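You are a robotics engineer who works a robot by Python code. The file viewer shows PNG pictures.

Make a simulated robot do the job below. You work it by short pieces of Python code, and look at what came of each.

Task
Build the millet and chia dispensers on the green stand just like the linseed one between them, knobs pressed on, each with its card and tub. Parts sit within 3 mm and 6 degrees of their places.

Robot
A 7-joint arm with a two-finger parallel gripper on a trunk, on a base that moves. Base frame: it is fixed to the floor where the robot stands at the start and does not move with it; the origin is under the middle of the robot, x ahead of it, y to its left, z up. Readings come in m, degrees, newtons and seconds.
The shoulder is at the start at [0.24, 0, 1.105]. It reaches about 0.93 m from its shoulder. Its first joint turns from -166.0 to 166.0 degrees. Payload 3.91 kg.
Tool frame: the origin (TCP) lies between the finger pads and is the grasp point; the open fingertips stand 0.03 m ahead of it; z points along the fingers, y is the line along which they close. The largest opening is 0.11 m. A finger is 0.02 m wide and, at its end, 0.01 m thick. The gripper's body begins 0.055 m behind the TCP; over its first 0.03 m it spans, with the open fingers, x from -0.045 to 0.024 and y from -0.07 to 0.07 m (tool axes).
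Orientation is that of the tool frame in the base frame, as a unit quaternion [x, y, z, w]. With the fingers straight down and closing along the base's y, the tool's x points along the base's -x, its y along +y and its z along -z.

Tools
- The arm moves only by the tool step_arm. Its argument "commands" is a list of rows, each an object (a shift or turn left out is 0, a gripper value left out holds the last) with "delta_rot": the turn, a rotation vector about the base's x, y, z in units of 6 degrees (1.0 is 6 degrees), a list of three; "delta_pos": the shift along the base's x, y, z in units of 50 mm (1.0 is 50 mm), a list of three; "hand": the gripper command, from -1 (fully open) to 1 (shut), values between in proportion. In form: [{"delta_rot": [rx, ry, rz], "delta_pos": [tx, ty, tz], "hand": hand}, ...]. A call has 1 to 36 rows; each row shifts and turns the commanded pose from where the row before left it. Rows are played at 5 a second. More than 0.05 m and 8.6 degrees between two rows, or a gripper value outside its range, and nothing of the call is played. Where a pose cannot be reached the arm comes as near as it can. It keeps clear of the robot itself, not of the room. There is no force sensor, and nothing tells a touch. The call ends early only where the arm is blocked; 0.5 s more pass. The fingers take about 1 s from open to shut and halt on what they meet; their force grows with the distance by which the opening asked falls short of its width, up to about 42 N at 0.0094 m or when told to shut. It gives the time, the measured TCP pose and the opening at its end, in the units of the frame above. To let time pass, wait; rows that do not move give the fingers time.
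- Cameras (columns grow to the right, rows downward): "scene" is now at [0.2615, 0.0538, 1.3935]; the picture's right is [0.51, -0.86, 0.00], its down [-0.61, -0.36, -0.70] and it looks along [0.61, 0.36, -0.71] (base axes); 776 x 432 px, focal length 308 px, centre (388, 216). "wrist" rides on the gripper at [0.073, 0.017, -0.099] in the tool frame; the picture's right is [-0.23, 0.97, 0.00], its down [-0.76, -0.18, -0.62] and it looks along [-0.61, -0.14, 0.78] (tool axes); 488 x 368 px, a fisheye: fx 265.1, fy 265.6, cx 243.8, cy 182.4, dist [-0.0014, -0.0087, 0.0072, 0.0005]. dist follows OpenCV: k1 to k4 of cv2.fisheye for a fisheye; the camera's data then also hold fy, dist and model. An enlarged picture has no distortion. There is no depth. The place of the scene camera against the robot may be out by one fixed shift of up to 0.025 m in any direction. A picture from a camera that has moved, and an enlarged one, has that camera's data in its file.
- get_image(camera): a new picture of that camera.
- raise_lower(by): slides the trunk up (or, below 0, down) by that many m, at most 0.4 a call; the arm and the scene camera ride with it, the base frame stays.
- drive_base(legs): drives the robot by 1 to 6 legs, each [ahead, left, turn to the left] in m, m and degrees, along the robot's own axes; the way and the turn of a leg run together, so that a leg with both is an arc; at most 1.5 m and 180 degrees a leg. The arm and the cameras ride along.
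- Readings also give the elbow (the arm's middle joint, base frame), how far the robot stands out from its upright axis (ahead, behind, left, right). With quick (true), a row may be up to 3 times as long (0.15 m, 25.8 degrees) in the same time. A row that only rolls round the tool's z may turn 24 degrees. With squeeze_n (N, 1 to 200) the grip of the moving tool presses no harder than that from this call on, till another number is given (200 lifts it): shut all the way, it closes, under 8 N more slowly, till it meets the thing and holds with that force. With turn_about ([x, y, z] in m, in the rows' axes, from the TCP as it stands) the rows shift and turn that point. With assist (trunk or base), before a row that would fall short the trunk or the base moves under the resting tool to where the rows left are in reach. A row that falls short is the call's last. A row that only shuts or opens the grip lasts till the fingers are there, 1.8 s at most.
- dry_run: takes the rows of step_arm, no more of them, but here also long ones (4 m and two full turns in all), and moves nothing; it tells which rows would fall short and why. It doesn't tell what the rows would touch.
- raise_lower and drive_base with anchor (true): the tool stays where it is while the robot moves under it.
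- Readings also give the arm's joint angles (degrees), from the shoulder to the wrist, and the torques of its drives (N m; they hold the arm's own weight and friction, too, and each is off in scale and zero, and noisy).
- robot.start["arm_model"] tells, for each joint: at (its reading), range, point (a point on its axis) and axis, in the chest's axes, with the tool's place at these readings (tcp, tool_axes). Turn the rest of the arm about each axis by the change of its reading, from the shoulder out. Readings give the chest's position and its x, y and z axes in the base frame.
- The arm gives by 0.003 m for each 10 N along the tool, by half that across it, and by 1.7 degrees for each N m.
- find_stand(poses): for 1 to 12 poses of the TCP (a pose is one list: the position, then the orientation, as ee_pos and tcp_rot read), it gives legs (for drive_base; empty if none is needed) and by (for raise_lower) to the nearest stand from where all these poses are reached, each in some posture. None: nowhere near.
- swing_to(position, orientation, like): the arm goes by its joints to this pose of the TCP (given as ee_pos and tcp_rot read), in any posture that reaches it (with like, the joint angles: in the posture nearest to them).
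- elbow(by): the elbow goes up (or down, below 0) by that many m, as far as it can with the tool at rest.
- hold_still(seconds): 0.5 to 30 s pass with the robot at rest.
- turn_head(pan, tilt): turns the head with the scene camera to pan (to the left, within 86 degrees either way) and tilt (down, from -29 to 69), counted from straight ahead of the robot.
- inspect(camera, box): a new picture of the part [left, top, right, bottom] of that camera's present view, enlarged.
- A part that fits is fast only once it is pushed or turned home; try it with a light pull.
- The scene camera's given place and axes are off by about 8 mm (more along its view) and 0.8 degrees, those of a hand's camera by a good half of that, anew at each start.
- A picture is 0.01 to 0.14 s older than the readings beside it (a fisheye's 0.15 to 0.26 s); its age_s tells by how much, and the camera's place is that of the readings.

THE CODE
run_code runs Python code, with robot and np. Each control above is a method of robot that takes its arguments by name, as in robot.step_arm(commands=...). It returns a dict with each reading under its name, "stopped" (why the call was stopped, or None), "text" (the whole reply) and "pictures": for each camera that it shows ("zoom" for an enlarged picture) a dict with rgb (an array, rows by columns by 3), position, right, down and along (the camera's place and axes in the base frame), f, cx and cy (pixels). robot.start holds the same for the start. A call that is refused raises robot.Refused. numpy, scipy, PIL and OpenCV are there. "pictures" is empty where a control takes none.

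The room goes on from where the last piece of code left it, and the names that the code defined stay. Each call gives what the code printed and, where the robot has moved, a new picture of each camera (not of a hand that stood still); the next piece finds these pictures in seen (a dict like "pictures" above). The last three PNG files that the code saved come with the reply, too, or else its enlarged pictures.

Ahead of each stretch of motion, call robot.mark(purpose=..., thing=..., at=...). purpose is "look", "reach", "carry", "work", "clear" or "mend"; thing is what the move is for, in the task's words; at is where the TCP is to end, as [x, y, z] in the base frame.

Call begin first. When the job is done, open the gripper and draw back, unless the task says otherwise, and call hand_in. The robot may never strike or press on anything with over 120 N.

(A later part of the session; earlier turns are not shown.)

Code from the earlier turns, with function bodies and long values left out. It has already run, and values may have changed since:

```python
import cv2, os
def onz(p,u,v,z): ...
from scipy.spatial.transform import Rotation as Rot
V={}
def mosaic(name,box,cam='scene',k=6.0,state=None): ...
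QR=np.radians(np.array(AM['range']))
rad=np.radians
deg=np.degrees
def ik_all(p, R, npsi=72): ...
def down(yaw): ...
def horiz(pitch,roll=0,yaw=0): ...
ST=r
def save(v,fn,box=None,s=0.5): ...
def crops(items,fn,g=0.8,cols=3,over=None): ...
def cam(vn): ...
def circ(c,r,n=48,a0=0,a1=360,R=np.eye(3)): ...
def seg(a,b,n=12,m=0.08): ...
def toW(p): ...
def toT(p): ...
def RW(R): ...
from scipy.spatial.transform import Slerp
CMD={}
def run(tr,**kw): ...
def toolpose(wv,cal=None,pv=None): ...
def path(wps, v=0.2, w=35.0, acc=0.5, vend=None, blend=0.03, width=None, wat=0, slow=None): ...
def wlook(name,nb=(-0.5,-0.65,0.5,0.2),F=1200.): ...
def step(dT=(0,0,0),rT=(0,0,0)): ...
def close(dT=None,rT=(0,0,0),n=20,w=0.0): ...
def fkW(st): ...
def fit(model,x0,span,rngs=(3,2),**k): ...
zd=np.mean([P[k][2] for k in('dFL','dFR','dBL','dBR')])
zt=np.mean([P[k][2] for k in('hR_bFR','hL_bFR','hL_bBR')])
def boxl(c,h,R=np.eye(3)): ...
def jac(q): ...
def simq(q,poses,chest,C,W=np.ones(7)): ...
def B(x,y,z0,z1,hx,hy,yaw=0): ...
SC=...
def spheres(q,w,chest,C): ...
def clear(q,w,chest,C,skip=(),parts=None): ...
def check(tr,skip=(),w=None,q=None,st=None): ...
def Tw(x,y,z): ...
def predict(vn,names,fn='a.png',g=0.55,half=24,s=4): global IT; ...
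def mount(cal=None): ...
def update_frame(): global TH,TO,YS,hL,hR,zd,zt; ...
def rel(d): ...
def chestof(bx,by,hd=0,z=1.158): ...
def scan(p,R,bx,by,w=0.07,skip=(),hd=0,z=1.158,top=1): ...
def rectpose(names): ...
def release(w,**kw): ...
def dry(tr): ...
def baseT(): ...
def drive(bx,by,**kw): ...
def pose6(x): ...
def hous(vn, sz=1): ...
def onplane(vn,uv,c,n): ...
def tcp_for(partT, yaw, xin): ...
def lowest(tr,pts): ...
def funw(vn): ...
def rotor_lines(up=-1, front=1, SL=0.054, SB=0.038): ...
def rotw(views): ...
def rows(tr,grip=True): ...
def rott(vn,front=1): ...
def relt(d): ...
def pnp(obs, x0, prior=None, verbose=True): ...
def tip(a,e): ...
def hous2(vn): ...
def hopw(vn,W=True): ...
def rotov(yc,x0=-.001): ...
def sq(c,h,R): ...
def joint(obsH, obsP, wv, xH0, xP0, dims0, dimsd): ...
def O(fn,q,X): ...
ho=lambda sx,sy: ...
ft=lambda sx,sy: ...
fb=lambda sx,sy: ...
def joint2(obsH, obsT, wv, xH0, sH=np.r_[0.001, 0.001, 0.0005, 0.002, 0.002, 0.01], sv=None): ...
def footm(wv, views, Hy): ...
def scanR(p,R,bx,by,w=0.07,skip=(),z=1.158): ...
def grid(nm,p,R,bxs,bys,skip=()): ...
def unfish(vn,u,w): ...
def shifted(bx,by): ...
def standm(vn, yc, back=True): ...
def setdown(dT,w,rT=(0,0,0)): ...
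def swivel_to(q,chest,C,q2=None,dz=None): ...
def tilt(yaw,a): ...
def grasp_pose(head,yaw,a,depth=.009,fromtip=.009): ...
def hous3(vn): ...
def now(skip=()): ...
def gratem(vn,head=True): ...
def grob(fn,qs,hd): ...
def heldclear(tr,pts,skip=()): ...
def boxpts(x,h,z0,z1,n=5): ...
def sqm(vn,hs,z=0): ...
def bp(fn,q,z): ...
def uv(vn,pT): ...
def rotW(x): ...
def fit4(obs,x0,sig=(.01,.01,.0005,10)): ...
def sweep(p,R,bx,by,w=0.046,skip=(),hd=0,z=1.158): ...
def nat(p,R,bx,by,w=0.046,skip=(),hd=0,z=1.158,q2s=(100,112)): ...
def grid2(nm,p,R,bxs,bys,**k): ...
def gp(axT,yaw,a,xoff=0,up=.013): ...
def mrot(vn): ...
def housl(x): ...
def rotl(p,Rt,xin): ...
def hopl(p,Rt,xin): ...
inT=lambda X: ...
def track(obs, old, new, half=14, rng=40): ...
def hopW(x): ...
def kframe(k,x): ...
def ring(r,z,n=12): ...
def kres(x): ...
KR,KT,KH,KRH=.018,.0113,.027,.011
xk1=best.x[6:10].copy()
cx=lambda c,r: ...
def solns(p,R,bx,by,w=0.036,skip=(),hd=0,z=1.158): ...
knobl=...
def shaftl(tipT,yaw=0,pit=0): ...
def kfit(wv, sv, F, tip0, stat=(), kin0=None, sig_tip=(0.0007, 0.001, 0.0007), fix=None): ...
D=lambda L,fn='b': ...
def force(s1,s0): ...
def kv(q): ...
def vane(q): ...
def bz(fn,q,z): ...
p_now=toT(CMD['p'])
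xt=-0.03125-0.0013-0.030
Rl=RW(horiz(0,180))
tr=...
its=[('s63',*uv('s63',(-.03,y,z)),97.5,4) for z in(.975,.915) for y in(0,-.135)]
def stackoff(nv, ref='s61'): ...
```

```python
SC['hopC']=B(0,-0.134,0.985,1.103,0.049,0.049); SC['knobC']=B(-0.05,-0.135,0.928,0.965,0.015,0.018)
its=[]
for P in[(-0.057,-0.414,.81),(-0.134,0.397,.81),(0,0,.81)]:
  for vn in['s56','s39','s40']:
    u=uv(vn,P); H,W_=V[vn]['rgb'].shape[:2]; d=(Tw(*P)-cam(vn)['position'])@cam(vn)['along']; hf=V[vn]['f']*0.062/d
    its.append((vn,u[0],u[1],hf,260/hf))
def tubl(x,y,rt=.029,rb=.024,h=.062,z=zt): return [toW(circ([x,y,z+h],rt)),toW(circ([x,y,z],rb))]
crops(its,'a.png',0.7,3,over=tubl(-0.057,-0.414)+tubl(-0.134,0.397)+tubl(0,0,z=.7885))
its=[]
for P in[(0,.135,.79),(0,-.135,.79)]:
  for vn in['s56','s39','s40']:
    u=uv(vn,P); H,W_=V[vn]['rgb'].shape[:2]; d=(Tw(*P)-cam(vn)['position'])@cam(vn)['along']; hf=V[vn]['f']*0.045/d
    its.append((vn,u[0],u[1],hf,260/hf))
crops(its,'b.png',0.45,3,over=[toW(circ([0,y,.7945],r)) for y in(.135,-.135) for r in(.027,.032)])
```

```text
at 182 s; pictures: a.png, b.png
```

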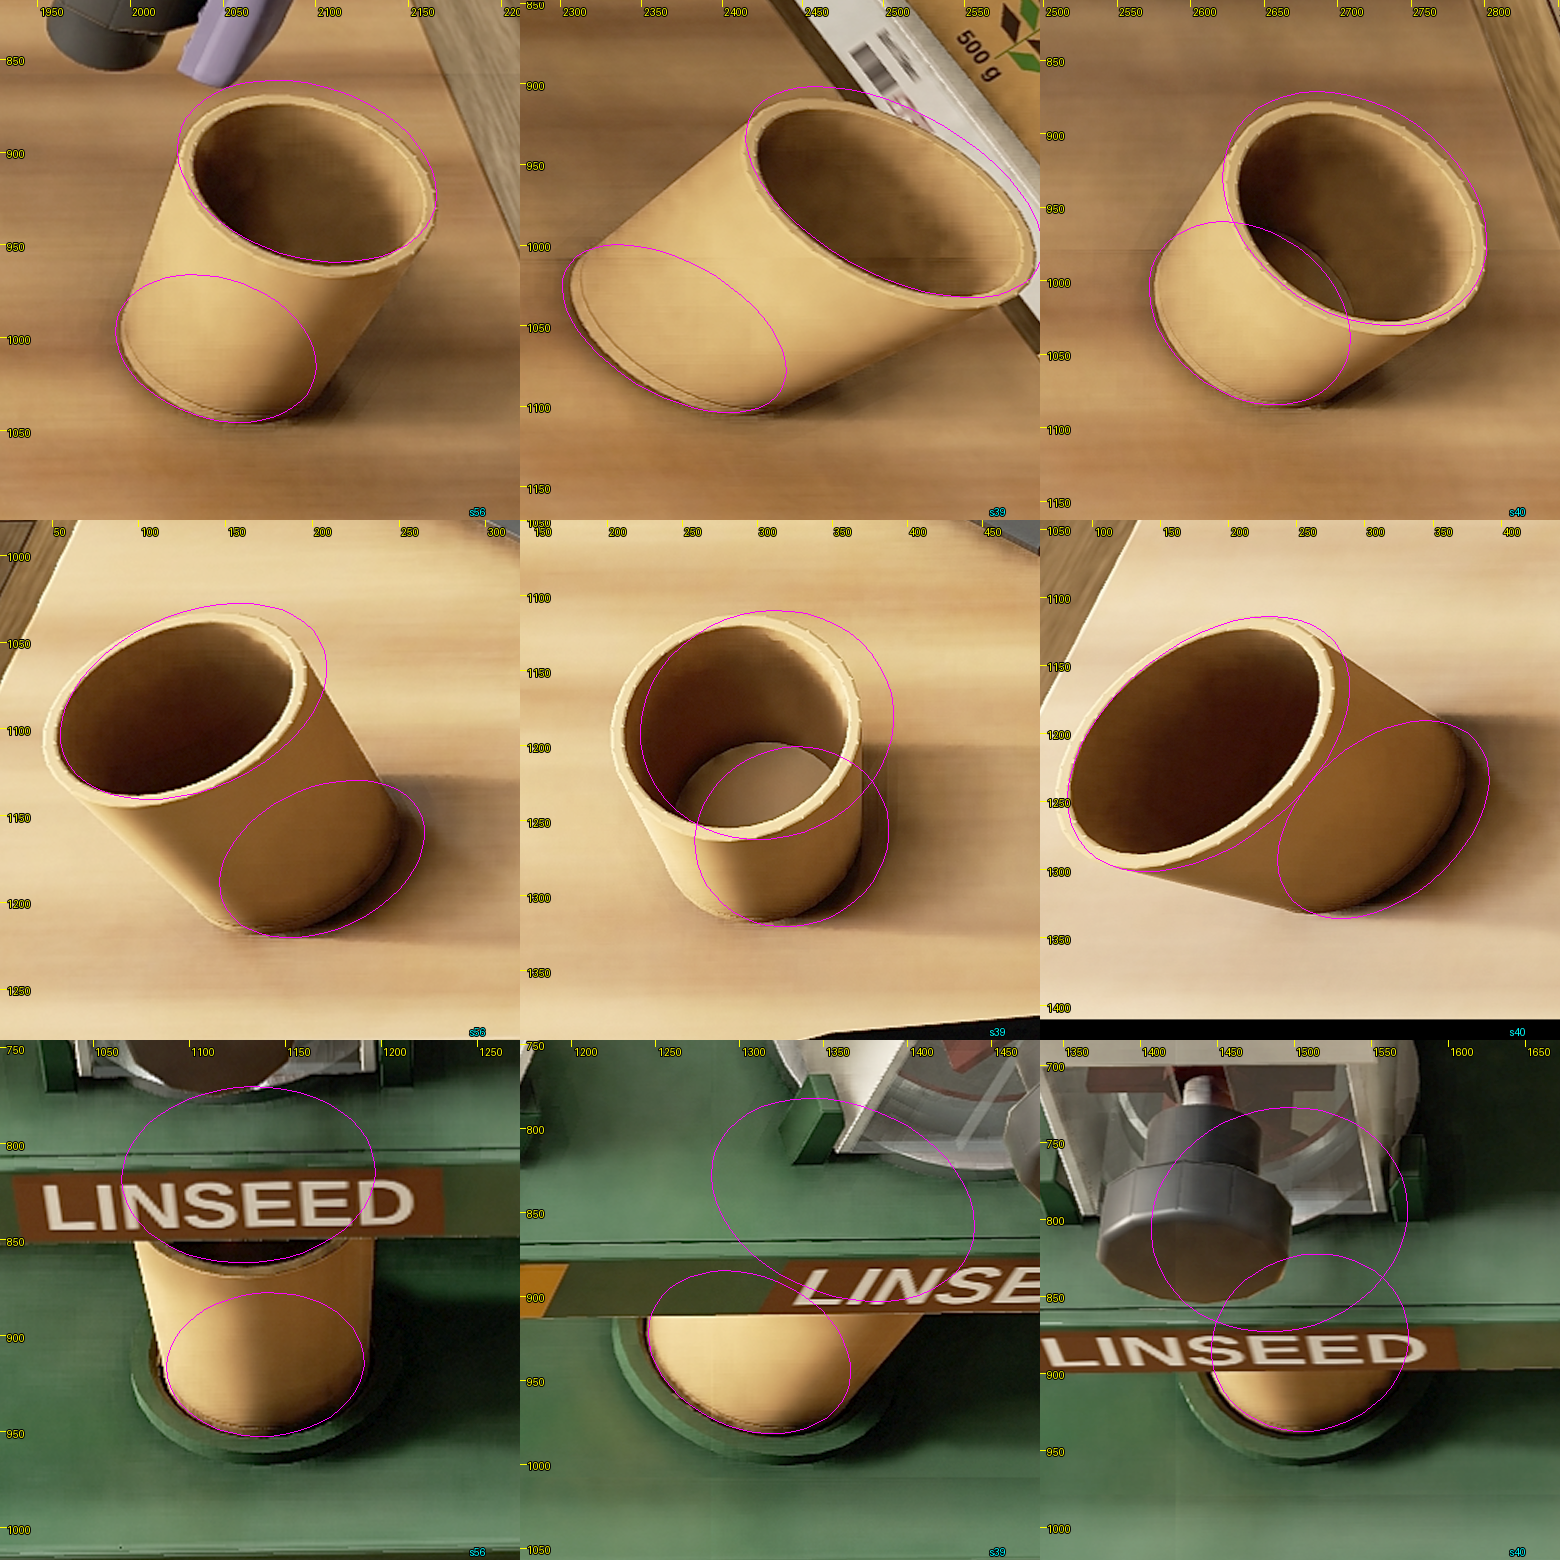

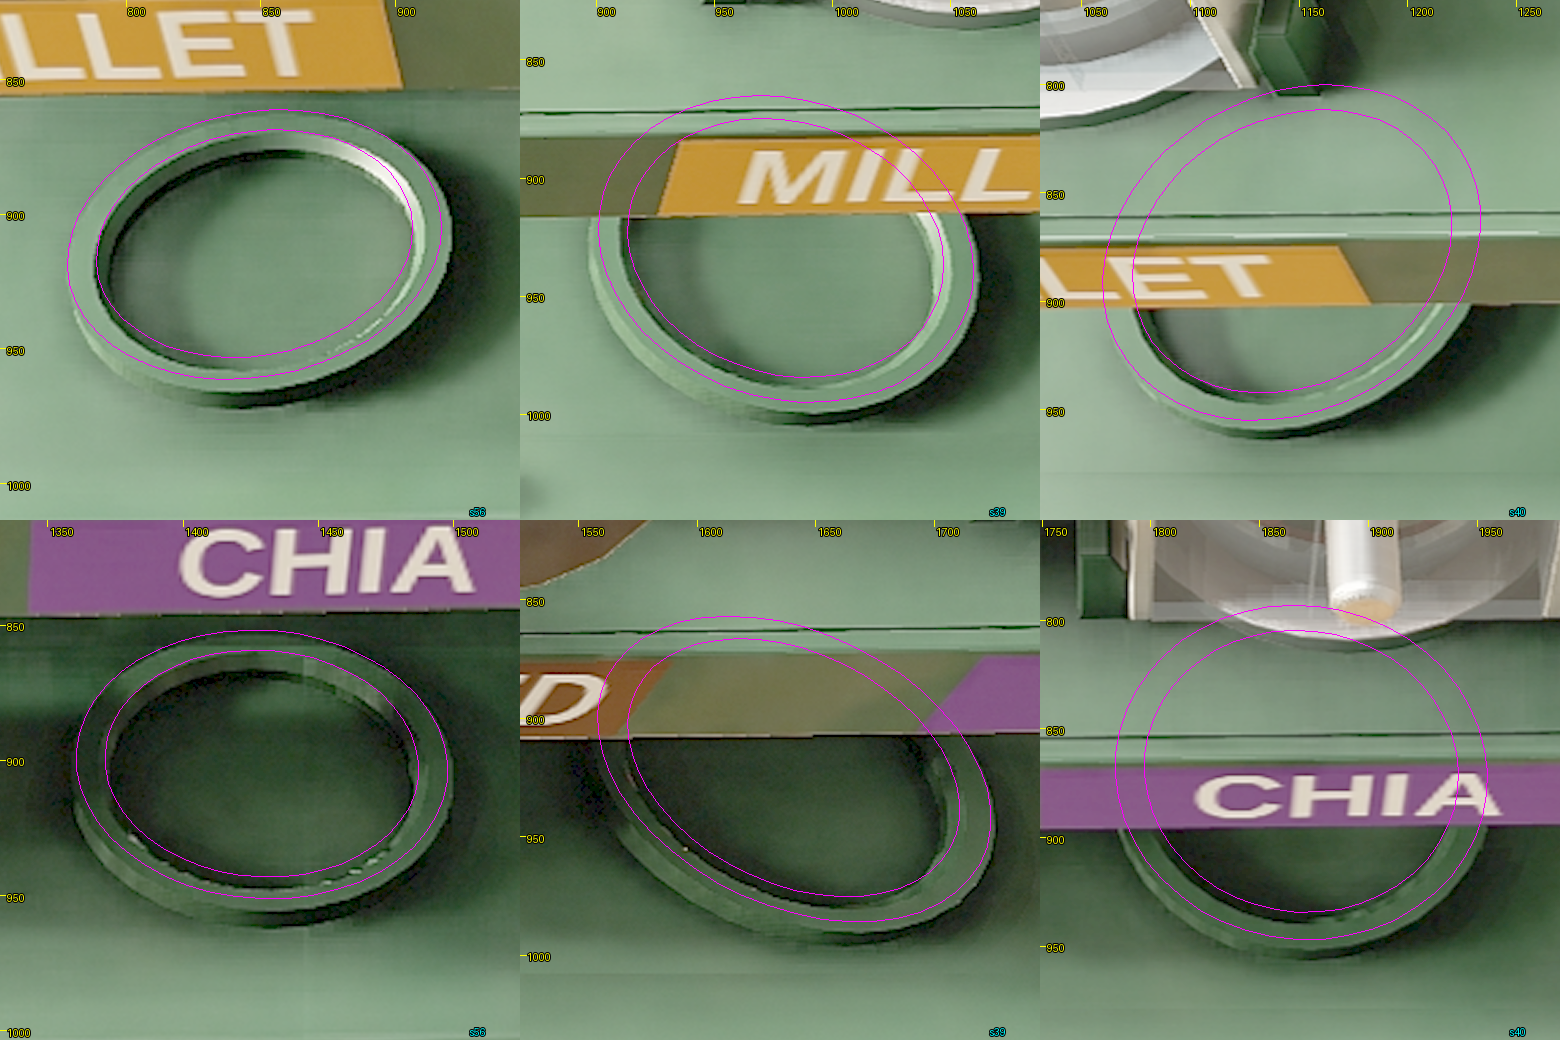

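```python
def near(vn,c):
    p=toT(cam(vn)['position']); return deg(np.arctan2(p[1]-c[1],p[0]-c[0]))
def tubm(vs_):
    def m(x):
        L=[]
        for vn in vs_:
            a=near(vn,x); L+=[(vn,toW(circ([x[0],x[1],zt+x[2]],x[3],n=60))),(vn,toW(circ([x[0],x[1],zt+x[2]],x[3]-.0027,n=60))),(vn,toW(circ([x[0],x[1],zt],x[4],n=20,a0=a-65,a1=a+65)))]
        return L
    return m
xtR=fit(tubm(['s56','s39','s40']),[-.058,-.414,.06,.0285,.024],[.003,.003,.003,.001,.001])
xtL=fit(tubm(['s56','s39','s40']),[-.134,.402,.06,.0285,.024],[.003,.004,.003,.001,.001])
def ringm(x):
    L=[]
    for y in(.135,-.135):
        L+=[('s56',toW(circ([x[3],y,x[0]],r,n=60))) for r in x[1:3]]
        for vn in('s39','s40','s56'):
            L+=[(vn,toW(circ([x[3],y,x[0]],r,n=20,a0=120,a1=240))) for r in x[1:3]]+[(vn,toW(circ([x[3],y,x[4]],x[1],n=20,a0=130,a1=230)))]
    return L
xrg=fit(ringm,[.7925,.0325,.028,0,.7875],[.0025,.0015,.0015,.001,.002])
its=[]
for P,vn in[((*xtR[:2],.81),'s56'),((*xtL[:2],.81),'s39'),((0,0,.81),'s56'),((0,.135,.79),'s56')]:
    u=uv(vn,P); d=(Tw(*P)-cam(vn)['position'])@cam(vn)['along']; hf=V[vn]['f']*0.055/d; its.append((vn,u[0],u[1],hf,380/hf))
crops(its,'a.png',0.6,2,over=tubl(*xtR[:2],xtR[3],xtR[4],xtR[2])+tubl(*xtL[:2],xtL[3],xtL[4],xtL[2])+tubl(0,0,xtR[3],xtR[4],xtR[2],xrg[4])+[l for vn,l in ringm(xrg) if vn=='s56'])
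```

```text
score 0.91 {'s56': (0.61, 0.64), 's39': (0.55, 0.63), 's40': (0.59, 0.69)} [-0.0578 -0.4154  0.0587  0.0286  0.0237]
score 0.9 {'s56': (0.47, 0.85), 's39': (0.47, 0.78), 's40': (0.57, 0.7)} [-0.1319  0.4051  0.0569  0.0286  0.025 ]
score 0.82 {'s56': (0.35, 0.79), 's39': (0.63, 0.61), 's40': (0.47, 0.65)} [0.7925 0.033  0.0281 0.0002 0.7882]
at 182 s; pictures: a.png
```

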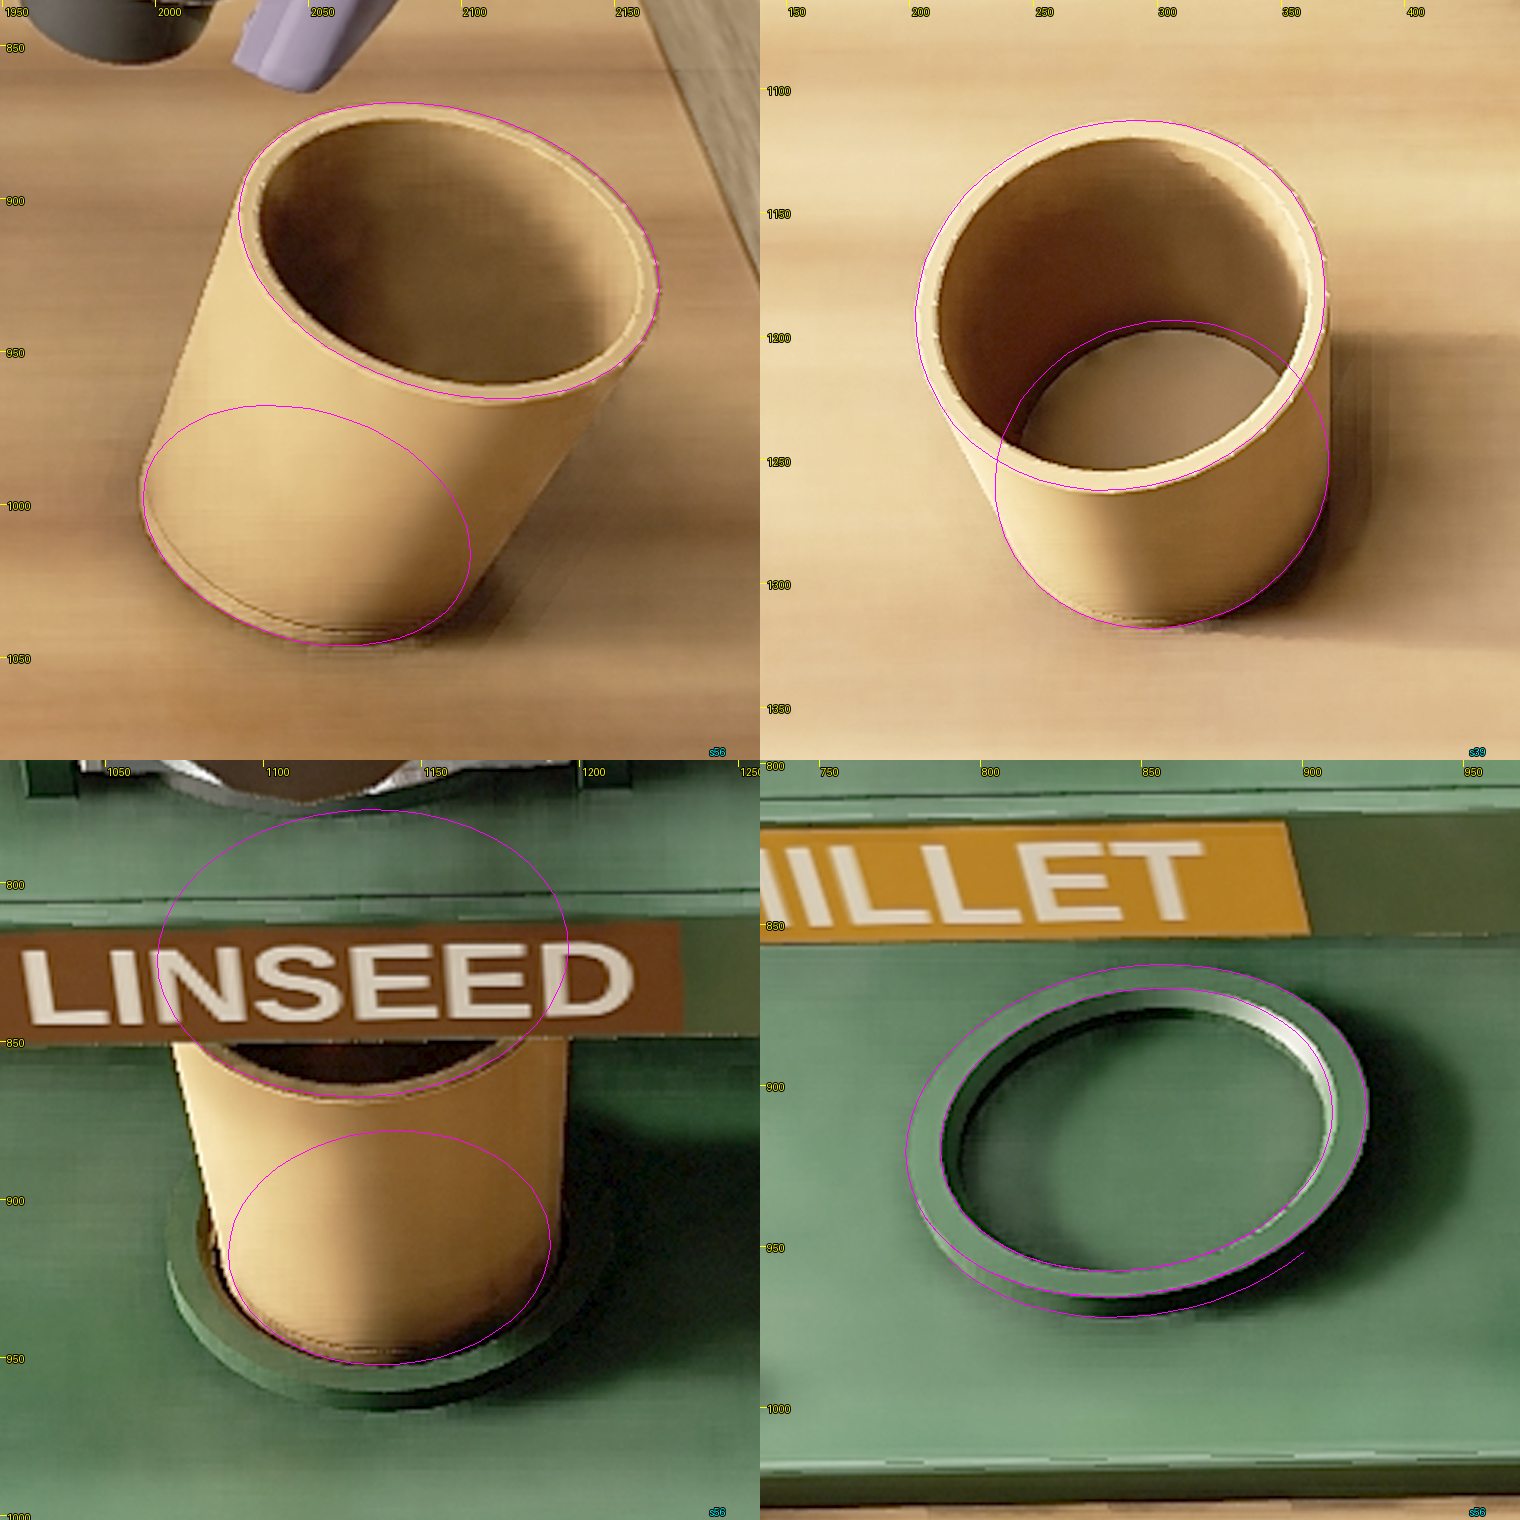

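```python
TH_,TRT,TRB=0.058,.0286,.0243; zpl=0.788; zrg=0.7925
SC['table']=B(0.07,0,0.74,zt,0.265,0.5); SC['plate']=B(-0.01,0,0.7786,zpl,0.075,0.212); SC['deck']=B(0.003,0,0.881,zd,0.058,0.212)
SC['tubR']=B(xtR[0],xtR[1],zt,zt+TH_,.027,.027); SC['tubL']=B(xtL[0],xtL[1],zt,zt+TH_,.027,.027); SC['tubN']=B(0,0,zpl,zpl+TH_,.027,.027)
SC['knobM']=B(-0.05,0.135,0.928,0.965,0.015,0.018)
for k,y in(('C',0.101),('M',-0.099)):
    SC['card'+k]=B(-0.147,y,0.78,0.832,0.004,0.036); SC['hold'+k]=B(-0.147,y,0.7786,0.797,0.015,0.042)
def tubpose(c,pitch,yaw,hg=.034,zg=.017):
    R=horiz(pitch,180,yaw); return np.array(c)+[0,0,hg]-R[:,2]*zg,R
b=baseT(); chest,C=chestof(b[0],b[1],b[2])
def pick_q(p,R,q2=65):
    S=[q for q,e in ik_all(C.T@(Tw(*p)-chest),C.T@RW(R),36) if np.minimum(q-QR[:,0],QR[:,1]-q).min()>rad(2) and q[1]>rad(30) and q[2]<0 and q[5]<0 and q[0]<rad(115)]
    return min(S,key=lambda q:abs(deg(q[1])-q2)) if S else None
def allclear(q,w,skip=()):
    S,lab=spheres(q,w,chest,C); X=toT(S[:,:3]); o=[]
    for n,(c,h,R) in SC.items():
        if n in skip: continue
        d=np.abs((X-c)@R)-h; d=np.linalg.norm(np.maximum(d,0),axis=1)+np.minimum(d.max(1),0)-S[:,3]; i=d.argmin(); o.append((int(round(d[i]*1000)),str(lab[i]),n))
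    return sorted(o)[:3]
for y,sg in((-.135,1),(.135,-1)):
  for pitch in(10,14,18):
    for yaw in(10,20,30,45,60):
        o=[]
        for dz in(0,.0105):
            p,R=tubpose((0,y,zpl+dz),pitch,sg*yaw); q=pick_q(p,R); o.append(None if q is None else allclear(q,.066))
        print(y,pitch,sg*yaw,o[0],'|',o[1] and o[1][:1], None if q is None else deg(q).round(0).astype(int).tolist())
```

```text
-0.135 10 10 [(-9, 'flange', 'cardM'), (5, 'body', 'plate'), (7, 'body', 'holdM')] | [(-3, 'flange', 'cardM')] [76, 62, -113, 102, -40, -24, -78]
-0.135 10 20 [(2, 'body', 'cardM'), (4, 'body', 'plate'), (13, 'body', 'table')] | [(6, 'body', 'cardM')] [76, 64, -112, 98, -63, -11, -55]
-0.135 10 30 [(3, 'body', 'plate'), (5, 'body', 'cardM'), (13, 'body', 'table')] | [(8, 'body', 'cardM')] [75, 65, -110, 92, -156, -10, 38]
-0.135 10 45 [(3, 'body', 'plate'), (7, 'cam', 'deck'), (9, 'finger', 'wall')] | [(9, 'body', 'deck')] [73, 60, -101, 80, 155, -32, 80]
-0.135 10 60 [(4, 'body', 'plate'), (5, 'finger', 'wall'), (13, 'body', 'table')] | [(5, 'finger', 'wall')] [64, 62, -96, 65, 156, -54, 77]
-0.135 14 10 [(-3, 'flange', 'cardM'), (12, 'body', 'plate'), (14, 'body', 'holdM')] | [(5, 'flange', 'cardM')] [76, 63, -111, 103, -25, -24, -91]
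-0.135 14 20 [(5, 'body', 'cardM'), (11, 'body', 'plate'), (15, 'body', 'deck')] | [(4, 'body', 'deck')] [76, 64, -111, 99, -30, -9, -87]
-0.135 14 30 [(7, 'body', 'cardM'), (10, 'body', 'plate'), (14, 'body', 'deck')] | [(3, 'body', 'deck')] [78, 59, -103, 93, 122, -10, 114]
-0.135 14 45 [(9, 'finger', 'wall'), (10, 'body', 'plate'), (10, 'cam', 'deck')] | [(3, 'body', 'deck')] [73, 61, -100, 82, 145, -31, 90]
-0.135 14 60 [(5, 'finger', 'wall'), (11, 'body', 'plate'), (12, 'body', 'deck')] | [(3, 'body', 'deck')] [64, 63, -95, 67, 150, -53, 82]
-0.135 18 10 [(5, 'flange', 'cardM'), (10, 'cam', 'knobC'), (13, 'body', 'deck')] | [(5, 'body', 'deck')] [75, 63, -110, 104, -11, -25, -103]
-0.135 18 20 [(8, 'body', 'deck'), (10, 'body', 'cardM'), (16, 'cam', 'knobC')] | [(-2, 'body', 'deck')] [76, 65, -109, 100, 2, -11, -118]
-0.135 18 30 [(8, 'body', 'deck'), (12, 'body', 'cardM'), (15, 'finger', 'wall')] | [(-3, 'body', 'deck')] [75, 67, -108, 95, 118, -6, 125]
-0.135 18 45 [(4, 'body', 'deck'), (9, 'finger', 'wall'), (17, 'body', 'plate')] | [(-4, 'body', 'deck')] [71, 68, -105, 84, 152, -27, 89]
-0.135 18 60 [(5, 'body', 'deck'), (5, 'finger', 'wall'), (17, 'body', 'plate')] | [(-3, 'body', 'deck')] [65, 64, -94, 69, 144, -52, 88]
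0.135 10 -10 [(-11, 'flange', 'cardC'), (-10, 'body', 'knob1'), (5, 'body', 'plate')] | [(-4, 'flange', 'cardC')] [25, 63, -110, 95, -21, -85, -75]
0.135 10 -20 [(-10, 'body', 'knob1'), (2, 'body', 'cardC'), (4, 'body', 'plate')] | [(1, 'body', 'knob1')] [16, 68, -112, 89, -10, -96, -68]
0.135 10 -30 [(0, 'body', 'knob1'), (3, 'body', 'plate'), (4, 'body', 'cardC')] | [(6, 'body', 'knob1')] [10, 66, -108, 82, -6, -103, -67]
0.135 10 -45 [(3, 'body', 'plate'), (9, 'body', 'knob1'), (9, 'finger', 'wall')] | [(9, 'body', 'deck')] [0, 65, -101, 67, -1, -111, -65]
0.135 10 -60 [(4, 'body', 'plate'), (5, 'finger', 'wall'), (8, 'cam', 'deck')] | [(5, 'finger', 'wall')] [-14, 71, -109, 46, 24, -113, -56]
0.135 14 -10 [(-4, 'flange', 'cardC'), (-1, 'body', 'knob1'), (12, 'body', 'plate')] | [(4, 'flange', 'cardC')] [25, 65, -109, 96, -15, -85, -76]
0.135 14 -20 [(-1, 'body', 'knob1'), (5, 'body', 'cardC'), (11, 'body', 'plate')] | [(4, 'body', 'deck')] [19, 63, -105, 91, -13, -94, -75]
0.135 14 -30 [(5, 'body', 'knob1'), (6, 'body', 'cardC'), (10, 'body', 'plate')] | [(3, 'body', 'deck')] [10, 68, -107, 83, -1, -102, -67]
0.135 14 -45 [(9, 'finger', 'wall'), (10, 'body', 'plate'), (12, 'body', 'deck')] | [(3, 'body', 'deck')] [1, 66, -101, 69, 4, -110, -65]
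0.135 14 -60 [(5, 'finger', 'wall'), (11, 'body', 'plate'), (11, 'cam', 'deck')] | [(3, 'body', 'deck')] [-12, 73, -110, 49, 29, -112, -54]
0.135 18 -10 [(3, 'flange', 'cardC'), (7, 'body', 'knob1'), (11, 'cam', 'knobM')] | [(5, 'body', 'deck')] [25, 66, -108, 97, -10, -84, -78]
0.135 18 -20 [(8, 'body', 'deck'), (8, 'body', 'knob1'), (10, 'body', 'cardC')] | [(-2, 'body', 'deck')] [19, 64, -105, 92, -7, -93, -76]
0.135 18 -30 [(8, 'body', 'deck'), (9, 'cam', 'knobM'), (11, 'body', 'cardC')] | [(-3, 'body', 'deck')] [13, 63, -100, 85, -5, -101, -74]
0.135 18 -45 [(4, 'body', 'deck'), (9, 'finger', 'wall'), (17, 'body', 'plate')] | [(-4, 'body', 'deck')] [2, 68, -101, 71, 8, -109, -64]
0.135 18 -60 [(5, 'body', 'deck'), (5, 'finger', 'wall'), (17, 'body', 'plate')] | [(-3, 'body', 'deck')] [-9, 71, -102, 52, 23, -112, -57]
at 182 s; pictures: none, as the robot has not moved
```

```python
SC.pop('knobM'); SC['knob1']=B(xk1[0],xk1[1],zt,zt+KH,.018,.018)
yk=101.56; pk=np.array([xk1[0],xk1[1],zt+KH+0.012]); Rd=RW(down(yk))
sl=Slerp([0,1],Rot.from_matrix([CMD['R'],Rd]))
tr=path([(rel((-0.05,0,0)),None),(Tw(-0.15,-0.09,0.935),sl(.12).as_matrix()),(Tw(-0.17,0.12,0.93),sl(.88).as_matrix()),(Tw(pk[0],pk[1]-.001,0.90),Rd),(Tw(pk[0],pk[1]-.001,0.87),Rd)],v=0.2,w=40,blend=0.025,width=0.054,wat=0.2)
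Q=check(tr,skip=('houC','knobC','deck')); print([allclear(q,t[2])[0] for q,t in zip(Q,tr)]); print(deg(np.abs(np.diff(Q,axis=0)).max(0)).round(0)); dry(tr)
```

```text
19 rows; clear {'finger': (0.032, 'finger', 'cardC', 18), 'hand': (0.028, 'body', 'hopM', 17), 'arm': (0.053, 'wrist', 'hopM', 17)} 
 q end [  -5.   35.  -29.   98.   21. -128.  -61.] limit margin [ 68.  74.  28.   8. 128. -21.  57.]
[(0, 'finger', 'knobC'), (3, 'finger', 'knobC'), (31, 'finger', 'knobC'), (53, 'finger', 'knobC'), (54, 'finger', 'linK'), (48, 'finger', 'linK'), (47, 'finger', 'linK'), (47, 'finger', 'linK'), (48, 'finger', 'linK'), (52, 'finger', 'linK'), (60, 'finger', 'linK'), (68, 'finger', 'deck'), (69, 'finger', 'deck'), (71, 'finger', 'deck'), (68, 'body', 'hopM'), (53, 'body', 'hopM'), (35, 'body', 'hopM'), (28, 'body', 'hopM'), (32, 'body', 'hopM')]
[13.  6. 12.  7.  5. 13.  7.]
['every row is in reach']
at 182 s; pictures: scene, wrist
```

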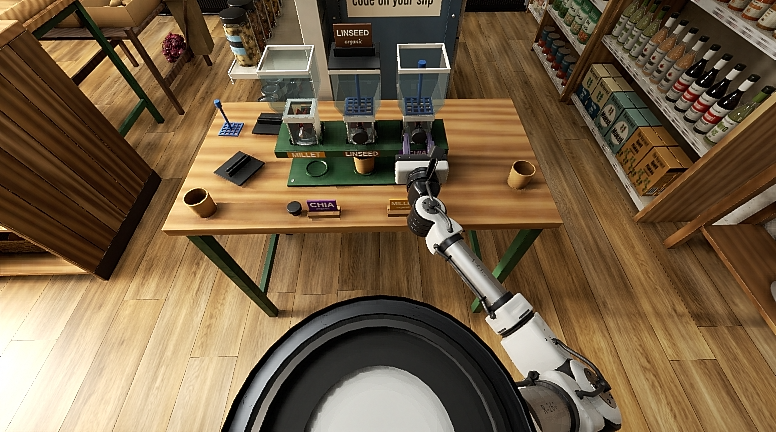

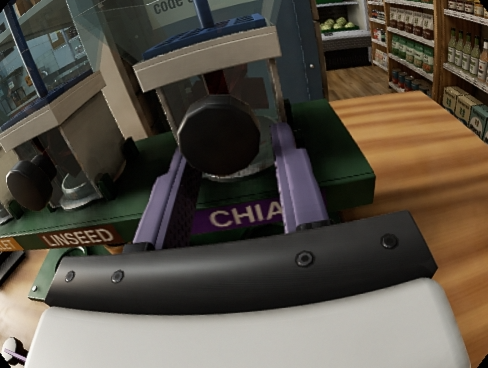

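```python
robot.mark(purpose='reach',thing='knob for the millet dispenser',at=[float(x) for x in Tw(*pk)])
run(tr,squeeze_n=30); print(now())
wlook('w65',nb=(-0.9,-0.75,0.9,0.25))
def knobm(vn):
    def m(x):
        c,R=kframe('k1',x); P=c+ring(KR,KT)@R.T; U=c+ring(.0176,.0006)@R.T; e=cam(vn)['position']; L=[]
        for i in range(12):
            j=(i+1)%12; n=(P[i]+P[j])/2-(c+R[:,2]*KT)
            L.append((vn,seg(P[i],P[j],6) if n@(e-P[i])>0 else seg(U[i],U[j],6)))
        return L
    return m
x=fit(knobm('w65'),[xk1[0],xk1[1],zt+KH,xk1[3]],[.003,.003,.0003,3])
p,Rt=toolpose('w65'); print('knob - tool',((x[:3]-toT(p))*1e3).round(1))
crops([('w65',*uv('w65',(pk[0],pk[1],.8)),170,3)],'a.png',0.55,1,over=knobl(*kframe('k1',x))); save(V['w65'],'b.png',s=.7)
```

```text
t 186.8 stop None T [-0.1457  0.1719  0.8702] err mm [-0.6 -0.3  0.2] deg [0.08 0.24 0.16] w 0.0544 
 q [-75.1, 64.5, 79.1, 97.6, -65.4, -103.4, -120.4] tau [-1.01, 15.77, -7.8, 3.03, -0.14, -0.04, 0.03] elbowT [-0.491  0.256  1.011] chest z 1.1573
{'finger': (0.033, 'finger', 'cardC'), 'hand': (0.031, 'body', 'hopM'), 'arm': (0.052, 'wrist', 'hopM')}
w65 tool T [-0.1448  0.1722  0.8715] vs cmd [ 0.3 -0.   1.5] [0.13 0.29 0.12]
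score 0.91 {'w65': (0.65, 0.62)} [-0.1439  0.1732  0.8036 -3.4742]
knob - tool [  1.    1.  -67.9]
at 187 s; pictures: scene, wrist, a.png, b.png
```

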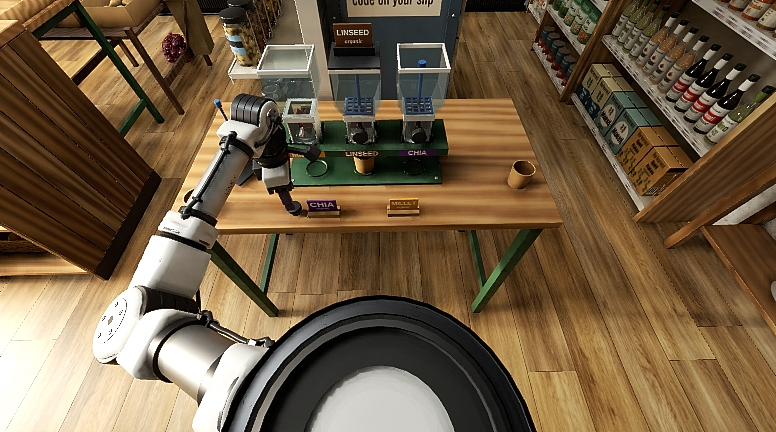

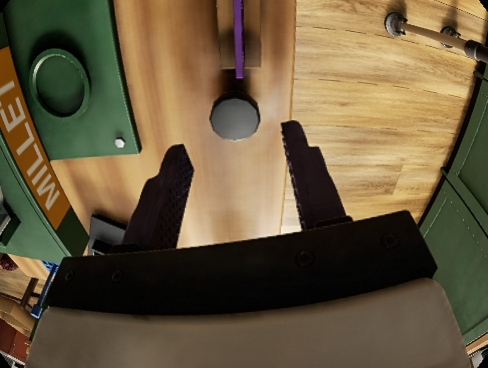

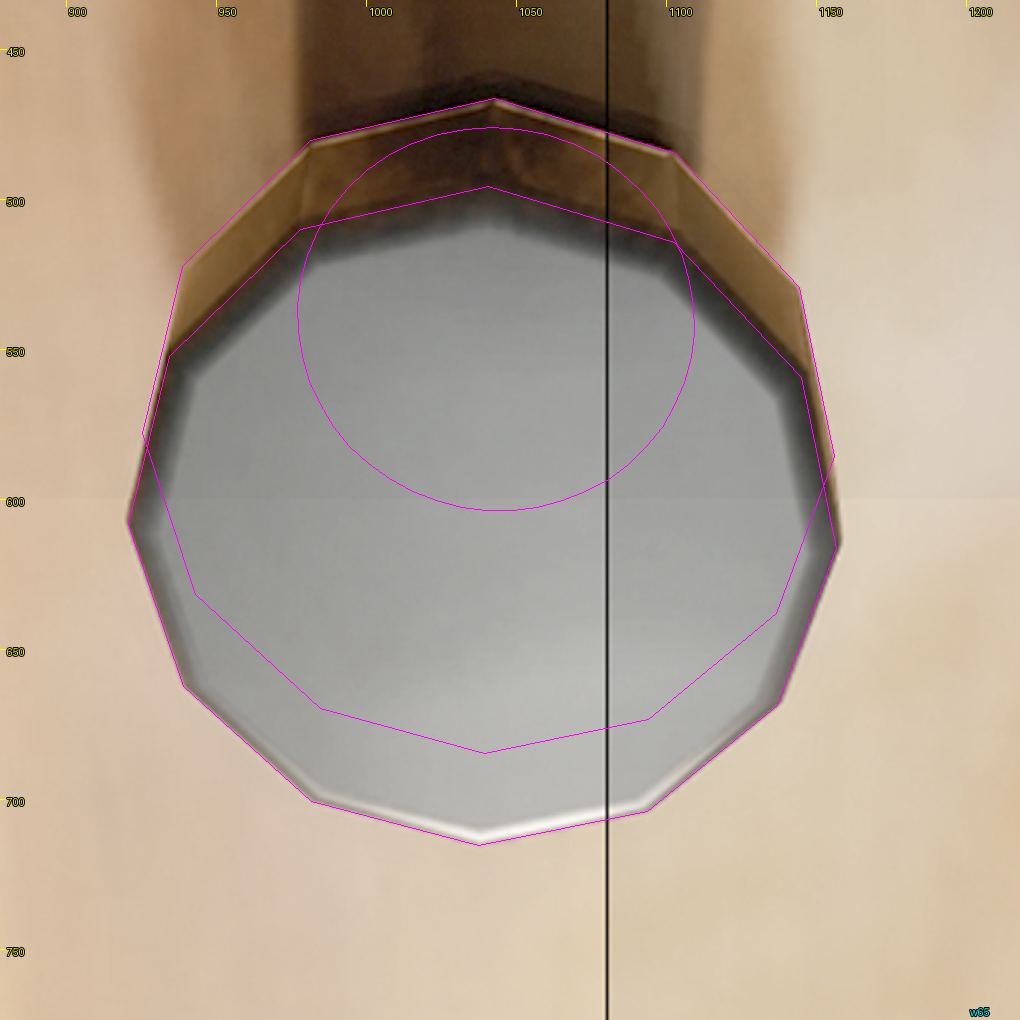

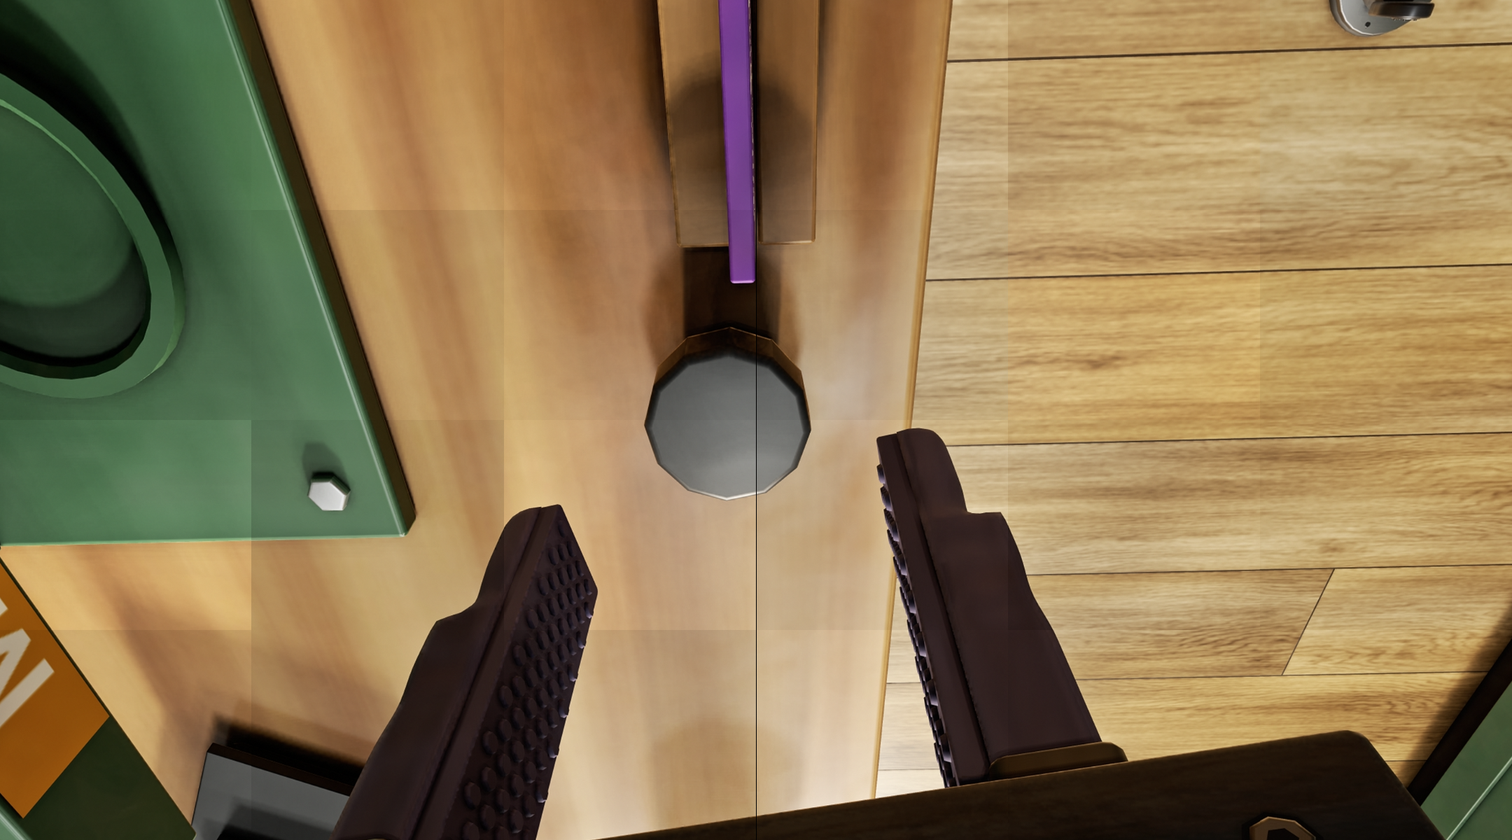

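```python
tr=path([(rel((0.001,0.0005,-0.02)),None),(rel((0.001,0.0005,-0.0525)),None)],v=0.1,slow=(0.02,0.05),blend=0.01); Q=check(tr,skip=('knob1',)); run(tr)
close(n=30)
wlook('w66',nb=(-0.4,-0.5,0.4,0.3))
p,Rt=toolpose('w66'); xkin=np.array([0,0,0.012,0,0,rad(15)]); c,R=pose6(xkin)
crops([('w66',440,480,220,2.5)],'a.png',0.55,1,over=knobl(p+Rt@c,Rt@R))
SC.pop('knob1')
for roll in(135,165,195):
    Rp=RW(horiz(0,roll)); sl=Slerp([0,1],Rot.from_matrix([CMD['R'],Rp]))
    tr2=path([(rel((0,0,.05)),None),(Tw(-0.16,0.155,0.925),sl(.5).as_matrix()),(Tw(-0.14,0.135,0.9485),Rp),(Tw(-0.105,0.135,0.9485),Rp)],v=0.2,w=40,blend=0.025)
    print(roll); Q2=check(tr2); print('   max step',deg(np.abs(np.diff(Q2,axis=0)).max(0)).round(0),'min|q6|',deg(np.abs(Q2[:,5]).min()).round(0)); dry(tr2)
```

```text
5 rows; clear {'finger': (0.009, 'finger', 'table', 4), 'hand': (0.019, 'body', 'deck', 2), 'arm': (0.052, 'wrist', 'hopM', 1)} 
 q end [ -76.   61.   83.   95.  -61.  -98. -118.] limit margin [88. 60. 64. 50. 99. 13. 52.]
t 188.2 stop None T [-0.144   0.1734  0.8179] err mm [0.1 0.7 0.4] deg [0.   0.16 0.16] w 0.0544 
 q [-75.7, 61.0, 82.9, 94.7, -61.3, -98.7, -118.3] tau [-1.63, 14.65, -7.2, 3.75, -0.01, 0.05, -0.07] elbowT [-0.495  0.246  0.985] chest z 1.1576
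t 190.2 stop None T [-0.1441  0.1733  0.8178] err mm [0.1 0.6 0.3] deg [0.   0.16 0.16] w 0.0341 
 q [-75.7, 60.9, 82.9, 94.8, -61.3, -98.7, -118.3] tau [-1.27, 15.18, -7.42, 3.5, -0.11, 0.06, -0.01] elbowT [-0.495  0.246  0.985] chest z 1.1576
w66 tool T [-0.1442  0.1744  0.8171] vs cmd [-0.1  1.6 -0.4] [0.08 0.25 0.01]
135
22 rows; clear {'finger': (0.017, 'finger', 'holdC', 0), 'hand': (0.019, 'body', 'deck', 0), 'arm': (0.052, 'wrist', 'hopM', 0)} 
 q end [-104.   -3.   69.  121.  -50.  -45. -181.] limit margin [60. 56. 65. 21. 90. 13. -9.]
   max step [2. 6. 5. 2. 3. 6. 5.] min|q6| 45.0
['every row is in reach']
165
20 rows; clear {'finger': (0.017, 'finger', 'holdC', 0), 'hand': (0.019, 'body', 'deck', 0), 'arm': (0.052, 'wrist', 'hopM', 0)} 
 q end [-114.   -6.   78.  121.  -50.  -47. -148.] limit margin [50. 53. 65. 21. 96. 13. 24.]
   max step [3. 8. 6. 3. 2. 6. 4.] min|q6| 47.0
['every row is in reach']
195
18 rows; clear {'finger': (0.017, 'finger', 'holdC', 0), 'hand': (0.019, 'body', 'deck', 0), 'arm': (0.052, 'wrist', 'hopM', 0)} 
 q end [-124.  -18.   81.  121.  -50.  -56. -108.] limit margin [40. 46. 62. 20. 99. 13. 40.]
   max step [10. 16. 10.  4.  2.  4. 11.] min|q6| 56.0
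['every row is in reach']
at 190 s; pictures: scene, wrist, a.png
```

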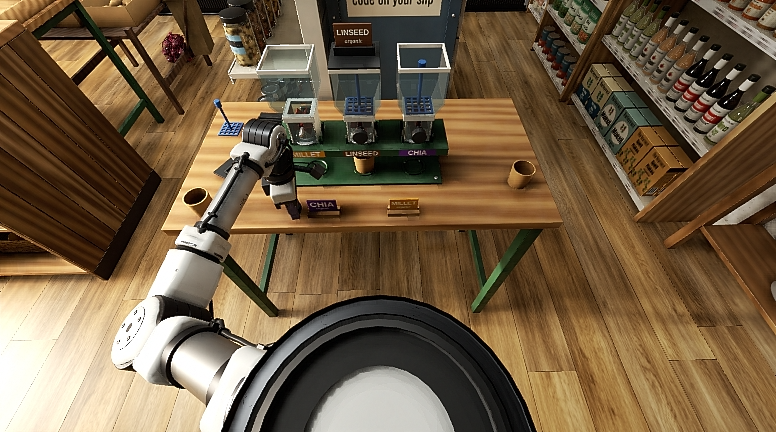

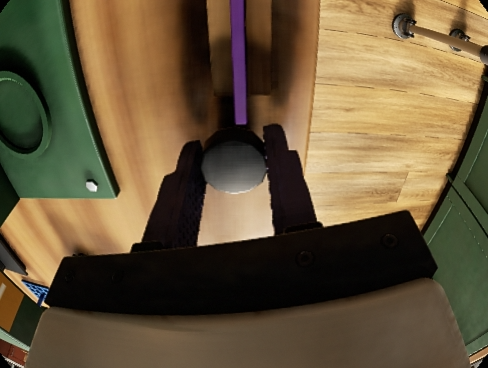

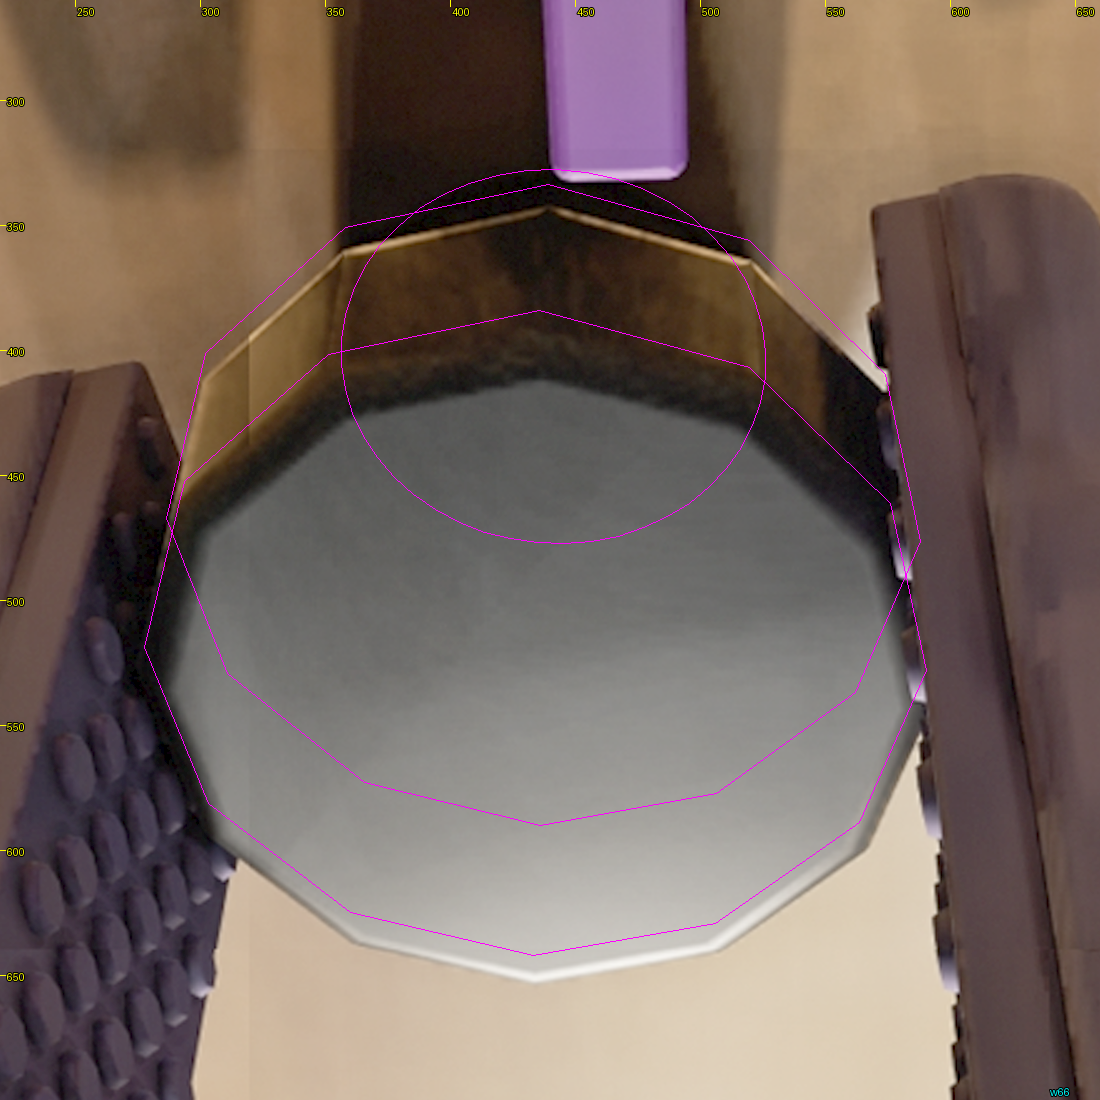

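```python
xkin=np.array([-0.0008,0,0.0114,0,0,rad(15)])
b=baseT(); chest=np.array(ST['chest position']); C=np.array(ST['chest axes']).T
S=[(q,e) for q,e in ik_all(C.T@(CMD['p']-chest),C.T@CMD['R'],72) if q[2]>0 and q[5]<0 and q[1]>rad(70) and np.minimum(q-QR[:,0],QR[:,1]-q).min()>rad(5)]
for roll in(165,195):
  Rp=RW(horiz(0,roll)); sl=Slerp([0,1],Rot.from_matrix([CMD['R'],Rp]))
  tr2=path([(rel((0,0,.05)),None),(Tw(-0.16,0.155,0.925),sl(.5).as_matrix()),(Tw(-0.14,0.135,0.9485),Rp),(Tw(-0.105,0.135,0.9485),Rp)],v=0.2,w=40,blend=0.025)
  for q,e in sorted(S,key=lambda s:s[0][1])[::4]:
    print(roll,deg(q).round(0),toT(chest+C@e).round(2)); Q2=check(tr2,q=q)
```

```text
165 [ -76.   72.   93.   95.  -72.  -89. -123.] [-0.49  0.27  1.04]
20 rows; clear {'finger': (0.017, 'finger', 'holdC', 0), 'hand': (0.019, 'body', 'deck', 0), 'arm': (0.052, 'wrist', 'hopM', 0)} 
 q end [-134.    5.  104.  122.  -49.  -39. -159.] limit margin [25. 50. 36. 21. 87. 24.  7.]
165 [ -74.   86.  106.   95.  -85.  -74. -126.] [-0.47  0.28  1.12]
20 rows; clear {'finger': (0.017, 'finger', 'holdC', 0), 'hand': (0.019, 'body', 'deck', 0), 'arm': (0.052, 'wrist', 'hopM', 0)} 
 q end [-120.   21.   99.  122.  -40.  -27. -180.] limit margin [36. 35. 40. 21. 74. 39. -9.]
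165 [ -68.  100.  120.   95.  -98.  -59. -125.] [-0.44  0.27  1.2 ]
20 rows; clear {'finger': (0.017, 'finger', 'holdC', 0), 'hand': (0.019, 'body', 'deck', 0), 'arm': (0.052, 'wrist', 'hopM', 0)} 
 q end [-117.   28.  100.  122.  -31.  -23. -194.] limit margin [ 40.  20.  28.  21.  60.  53. -23.]
165 [ -59.  111.  136.   95. -115.  -45. -120.] [-0.41  0.23  1.26]
20 rows; clear {'finger': (0.017, 'finger', 'holdC', 0), 'hand': (0.019, 'body', 'deck', 0), 'arm': (0.052, 'wrist', 'hopM', 0)} 
 q end [ -97.   76.  117.  121. -132.   36. -130.] limit margin [62.  7. 11. 21. 31. 67. 42.]
195 [ -76.   72.   93.   95.  -72.  -89. -123.] [-0.49  0.27  1.04]
18 rows; clear {'finger': (0.017, 'finger', 'holdC', 0), 'hand': (0.019, 'body', 'deck', 0), 'arm': (0.052, 'wrist', 'hopM', 0)} 
 q end [-123.   14.   99.  122.  -45.  -32. -140.] limit margin [31. 50. 39. 20. 89. 24. 29.]
195 [ -74.   86.  106.   95.  -85.  -74. -126.] [-0.47  0.28  1.12]
18 rows; clear {'finger': (0.017, 'finger', 'holdC', 0), 'hand': (0.019, 'body', 'deck', 0), 'arm': (0.052, 'wrist', 'hopM', 0)} 
 q end [-117.   27.  100.  122.  -33.  -23. -162.] limit margin [39. 35. 40. 20. 76. 39. 10.]
195 [ -68.  100.  120.   95.  -98.  -59. -125.] [-0.44  0.27  1.2 ]
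18 rows; clear {'finger': (0.017, 'finger', 'holdC', 0), 'hand': (0.019, 'body', 'deck', 0), 'arm': (0.052, 'wrist', 'hopM', 0)} 
 q end [-115.   34.  102.  122.  -22.  -20. -178.] limit margin [43. 20. 28. 20. 62. 54. -6.]
195 [ -59.  111.  136.   95. -115.  -45. -120.] [-0.41  0.23  1.26]
18 rows; clear {'finger': (0.017, 'finger', 'holdC', 0), 'hand': (0.019, 'body', 'deck', 0), 'arm': (0.052, 'wrist', 'hopM', 0)} 
 q end [ -81.   99.  133.  121. -130.   58. -126.] limit margin [80.  1. 10. 20. 34. 57. 37.]
at 190 s; pictures: none, as the robot has not moved
```

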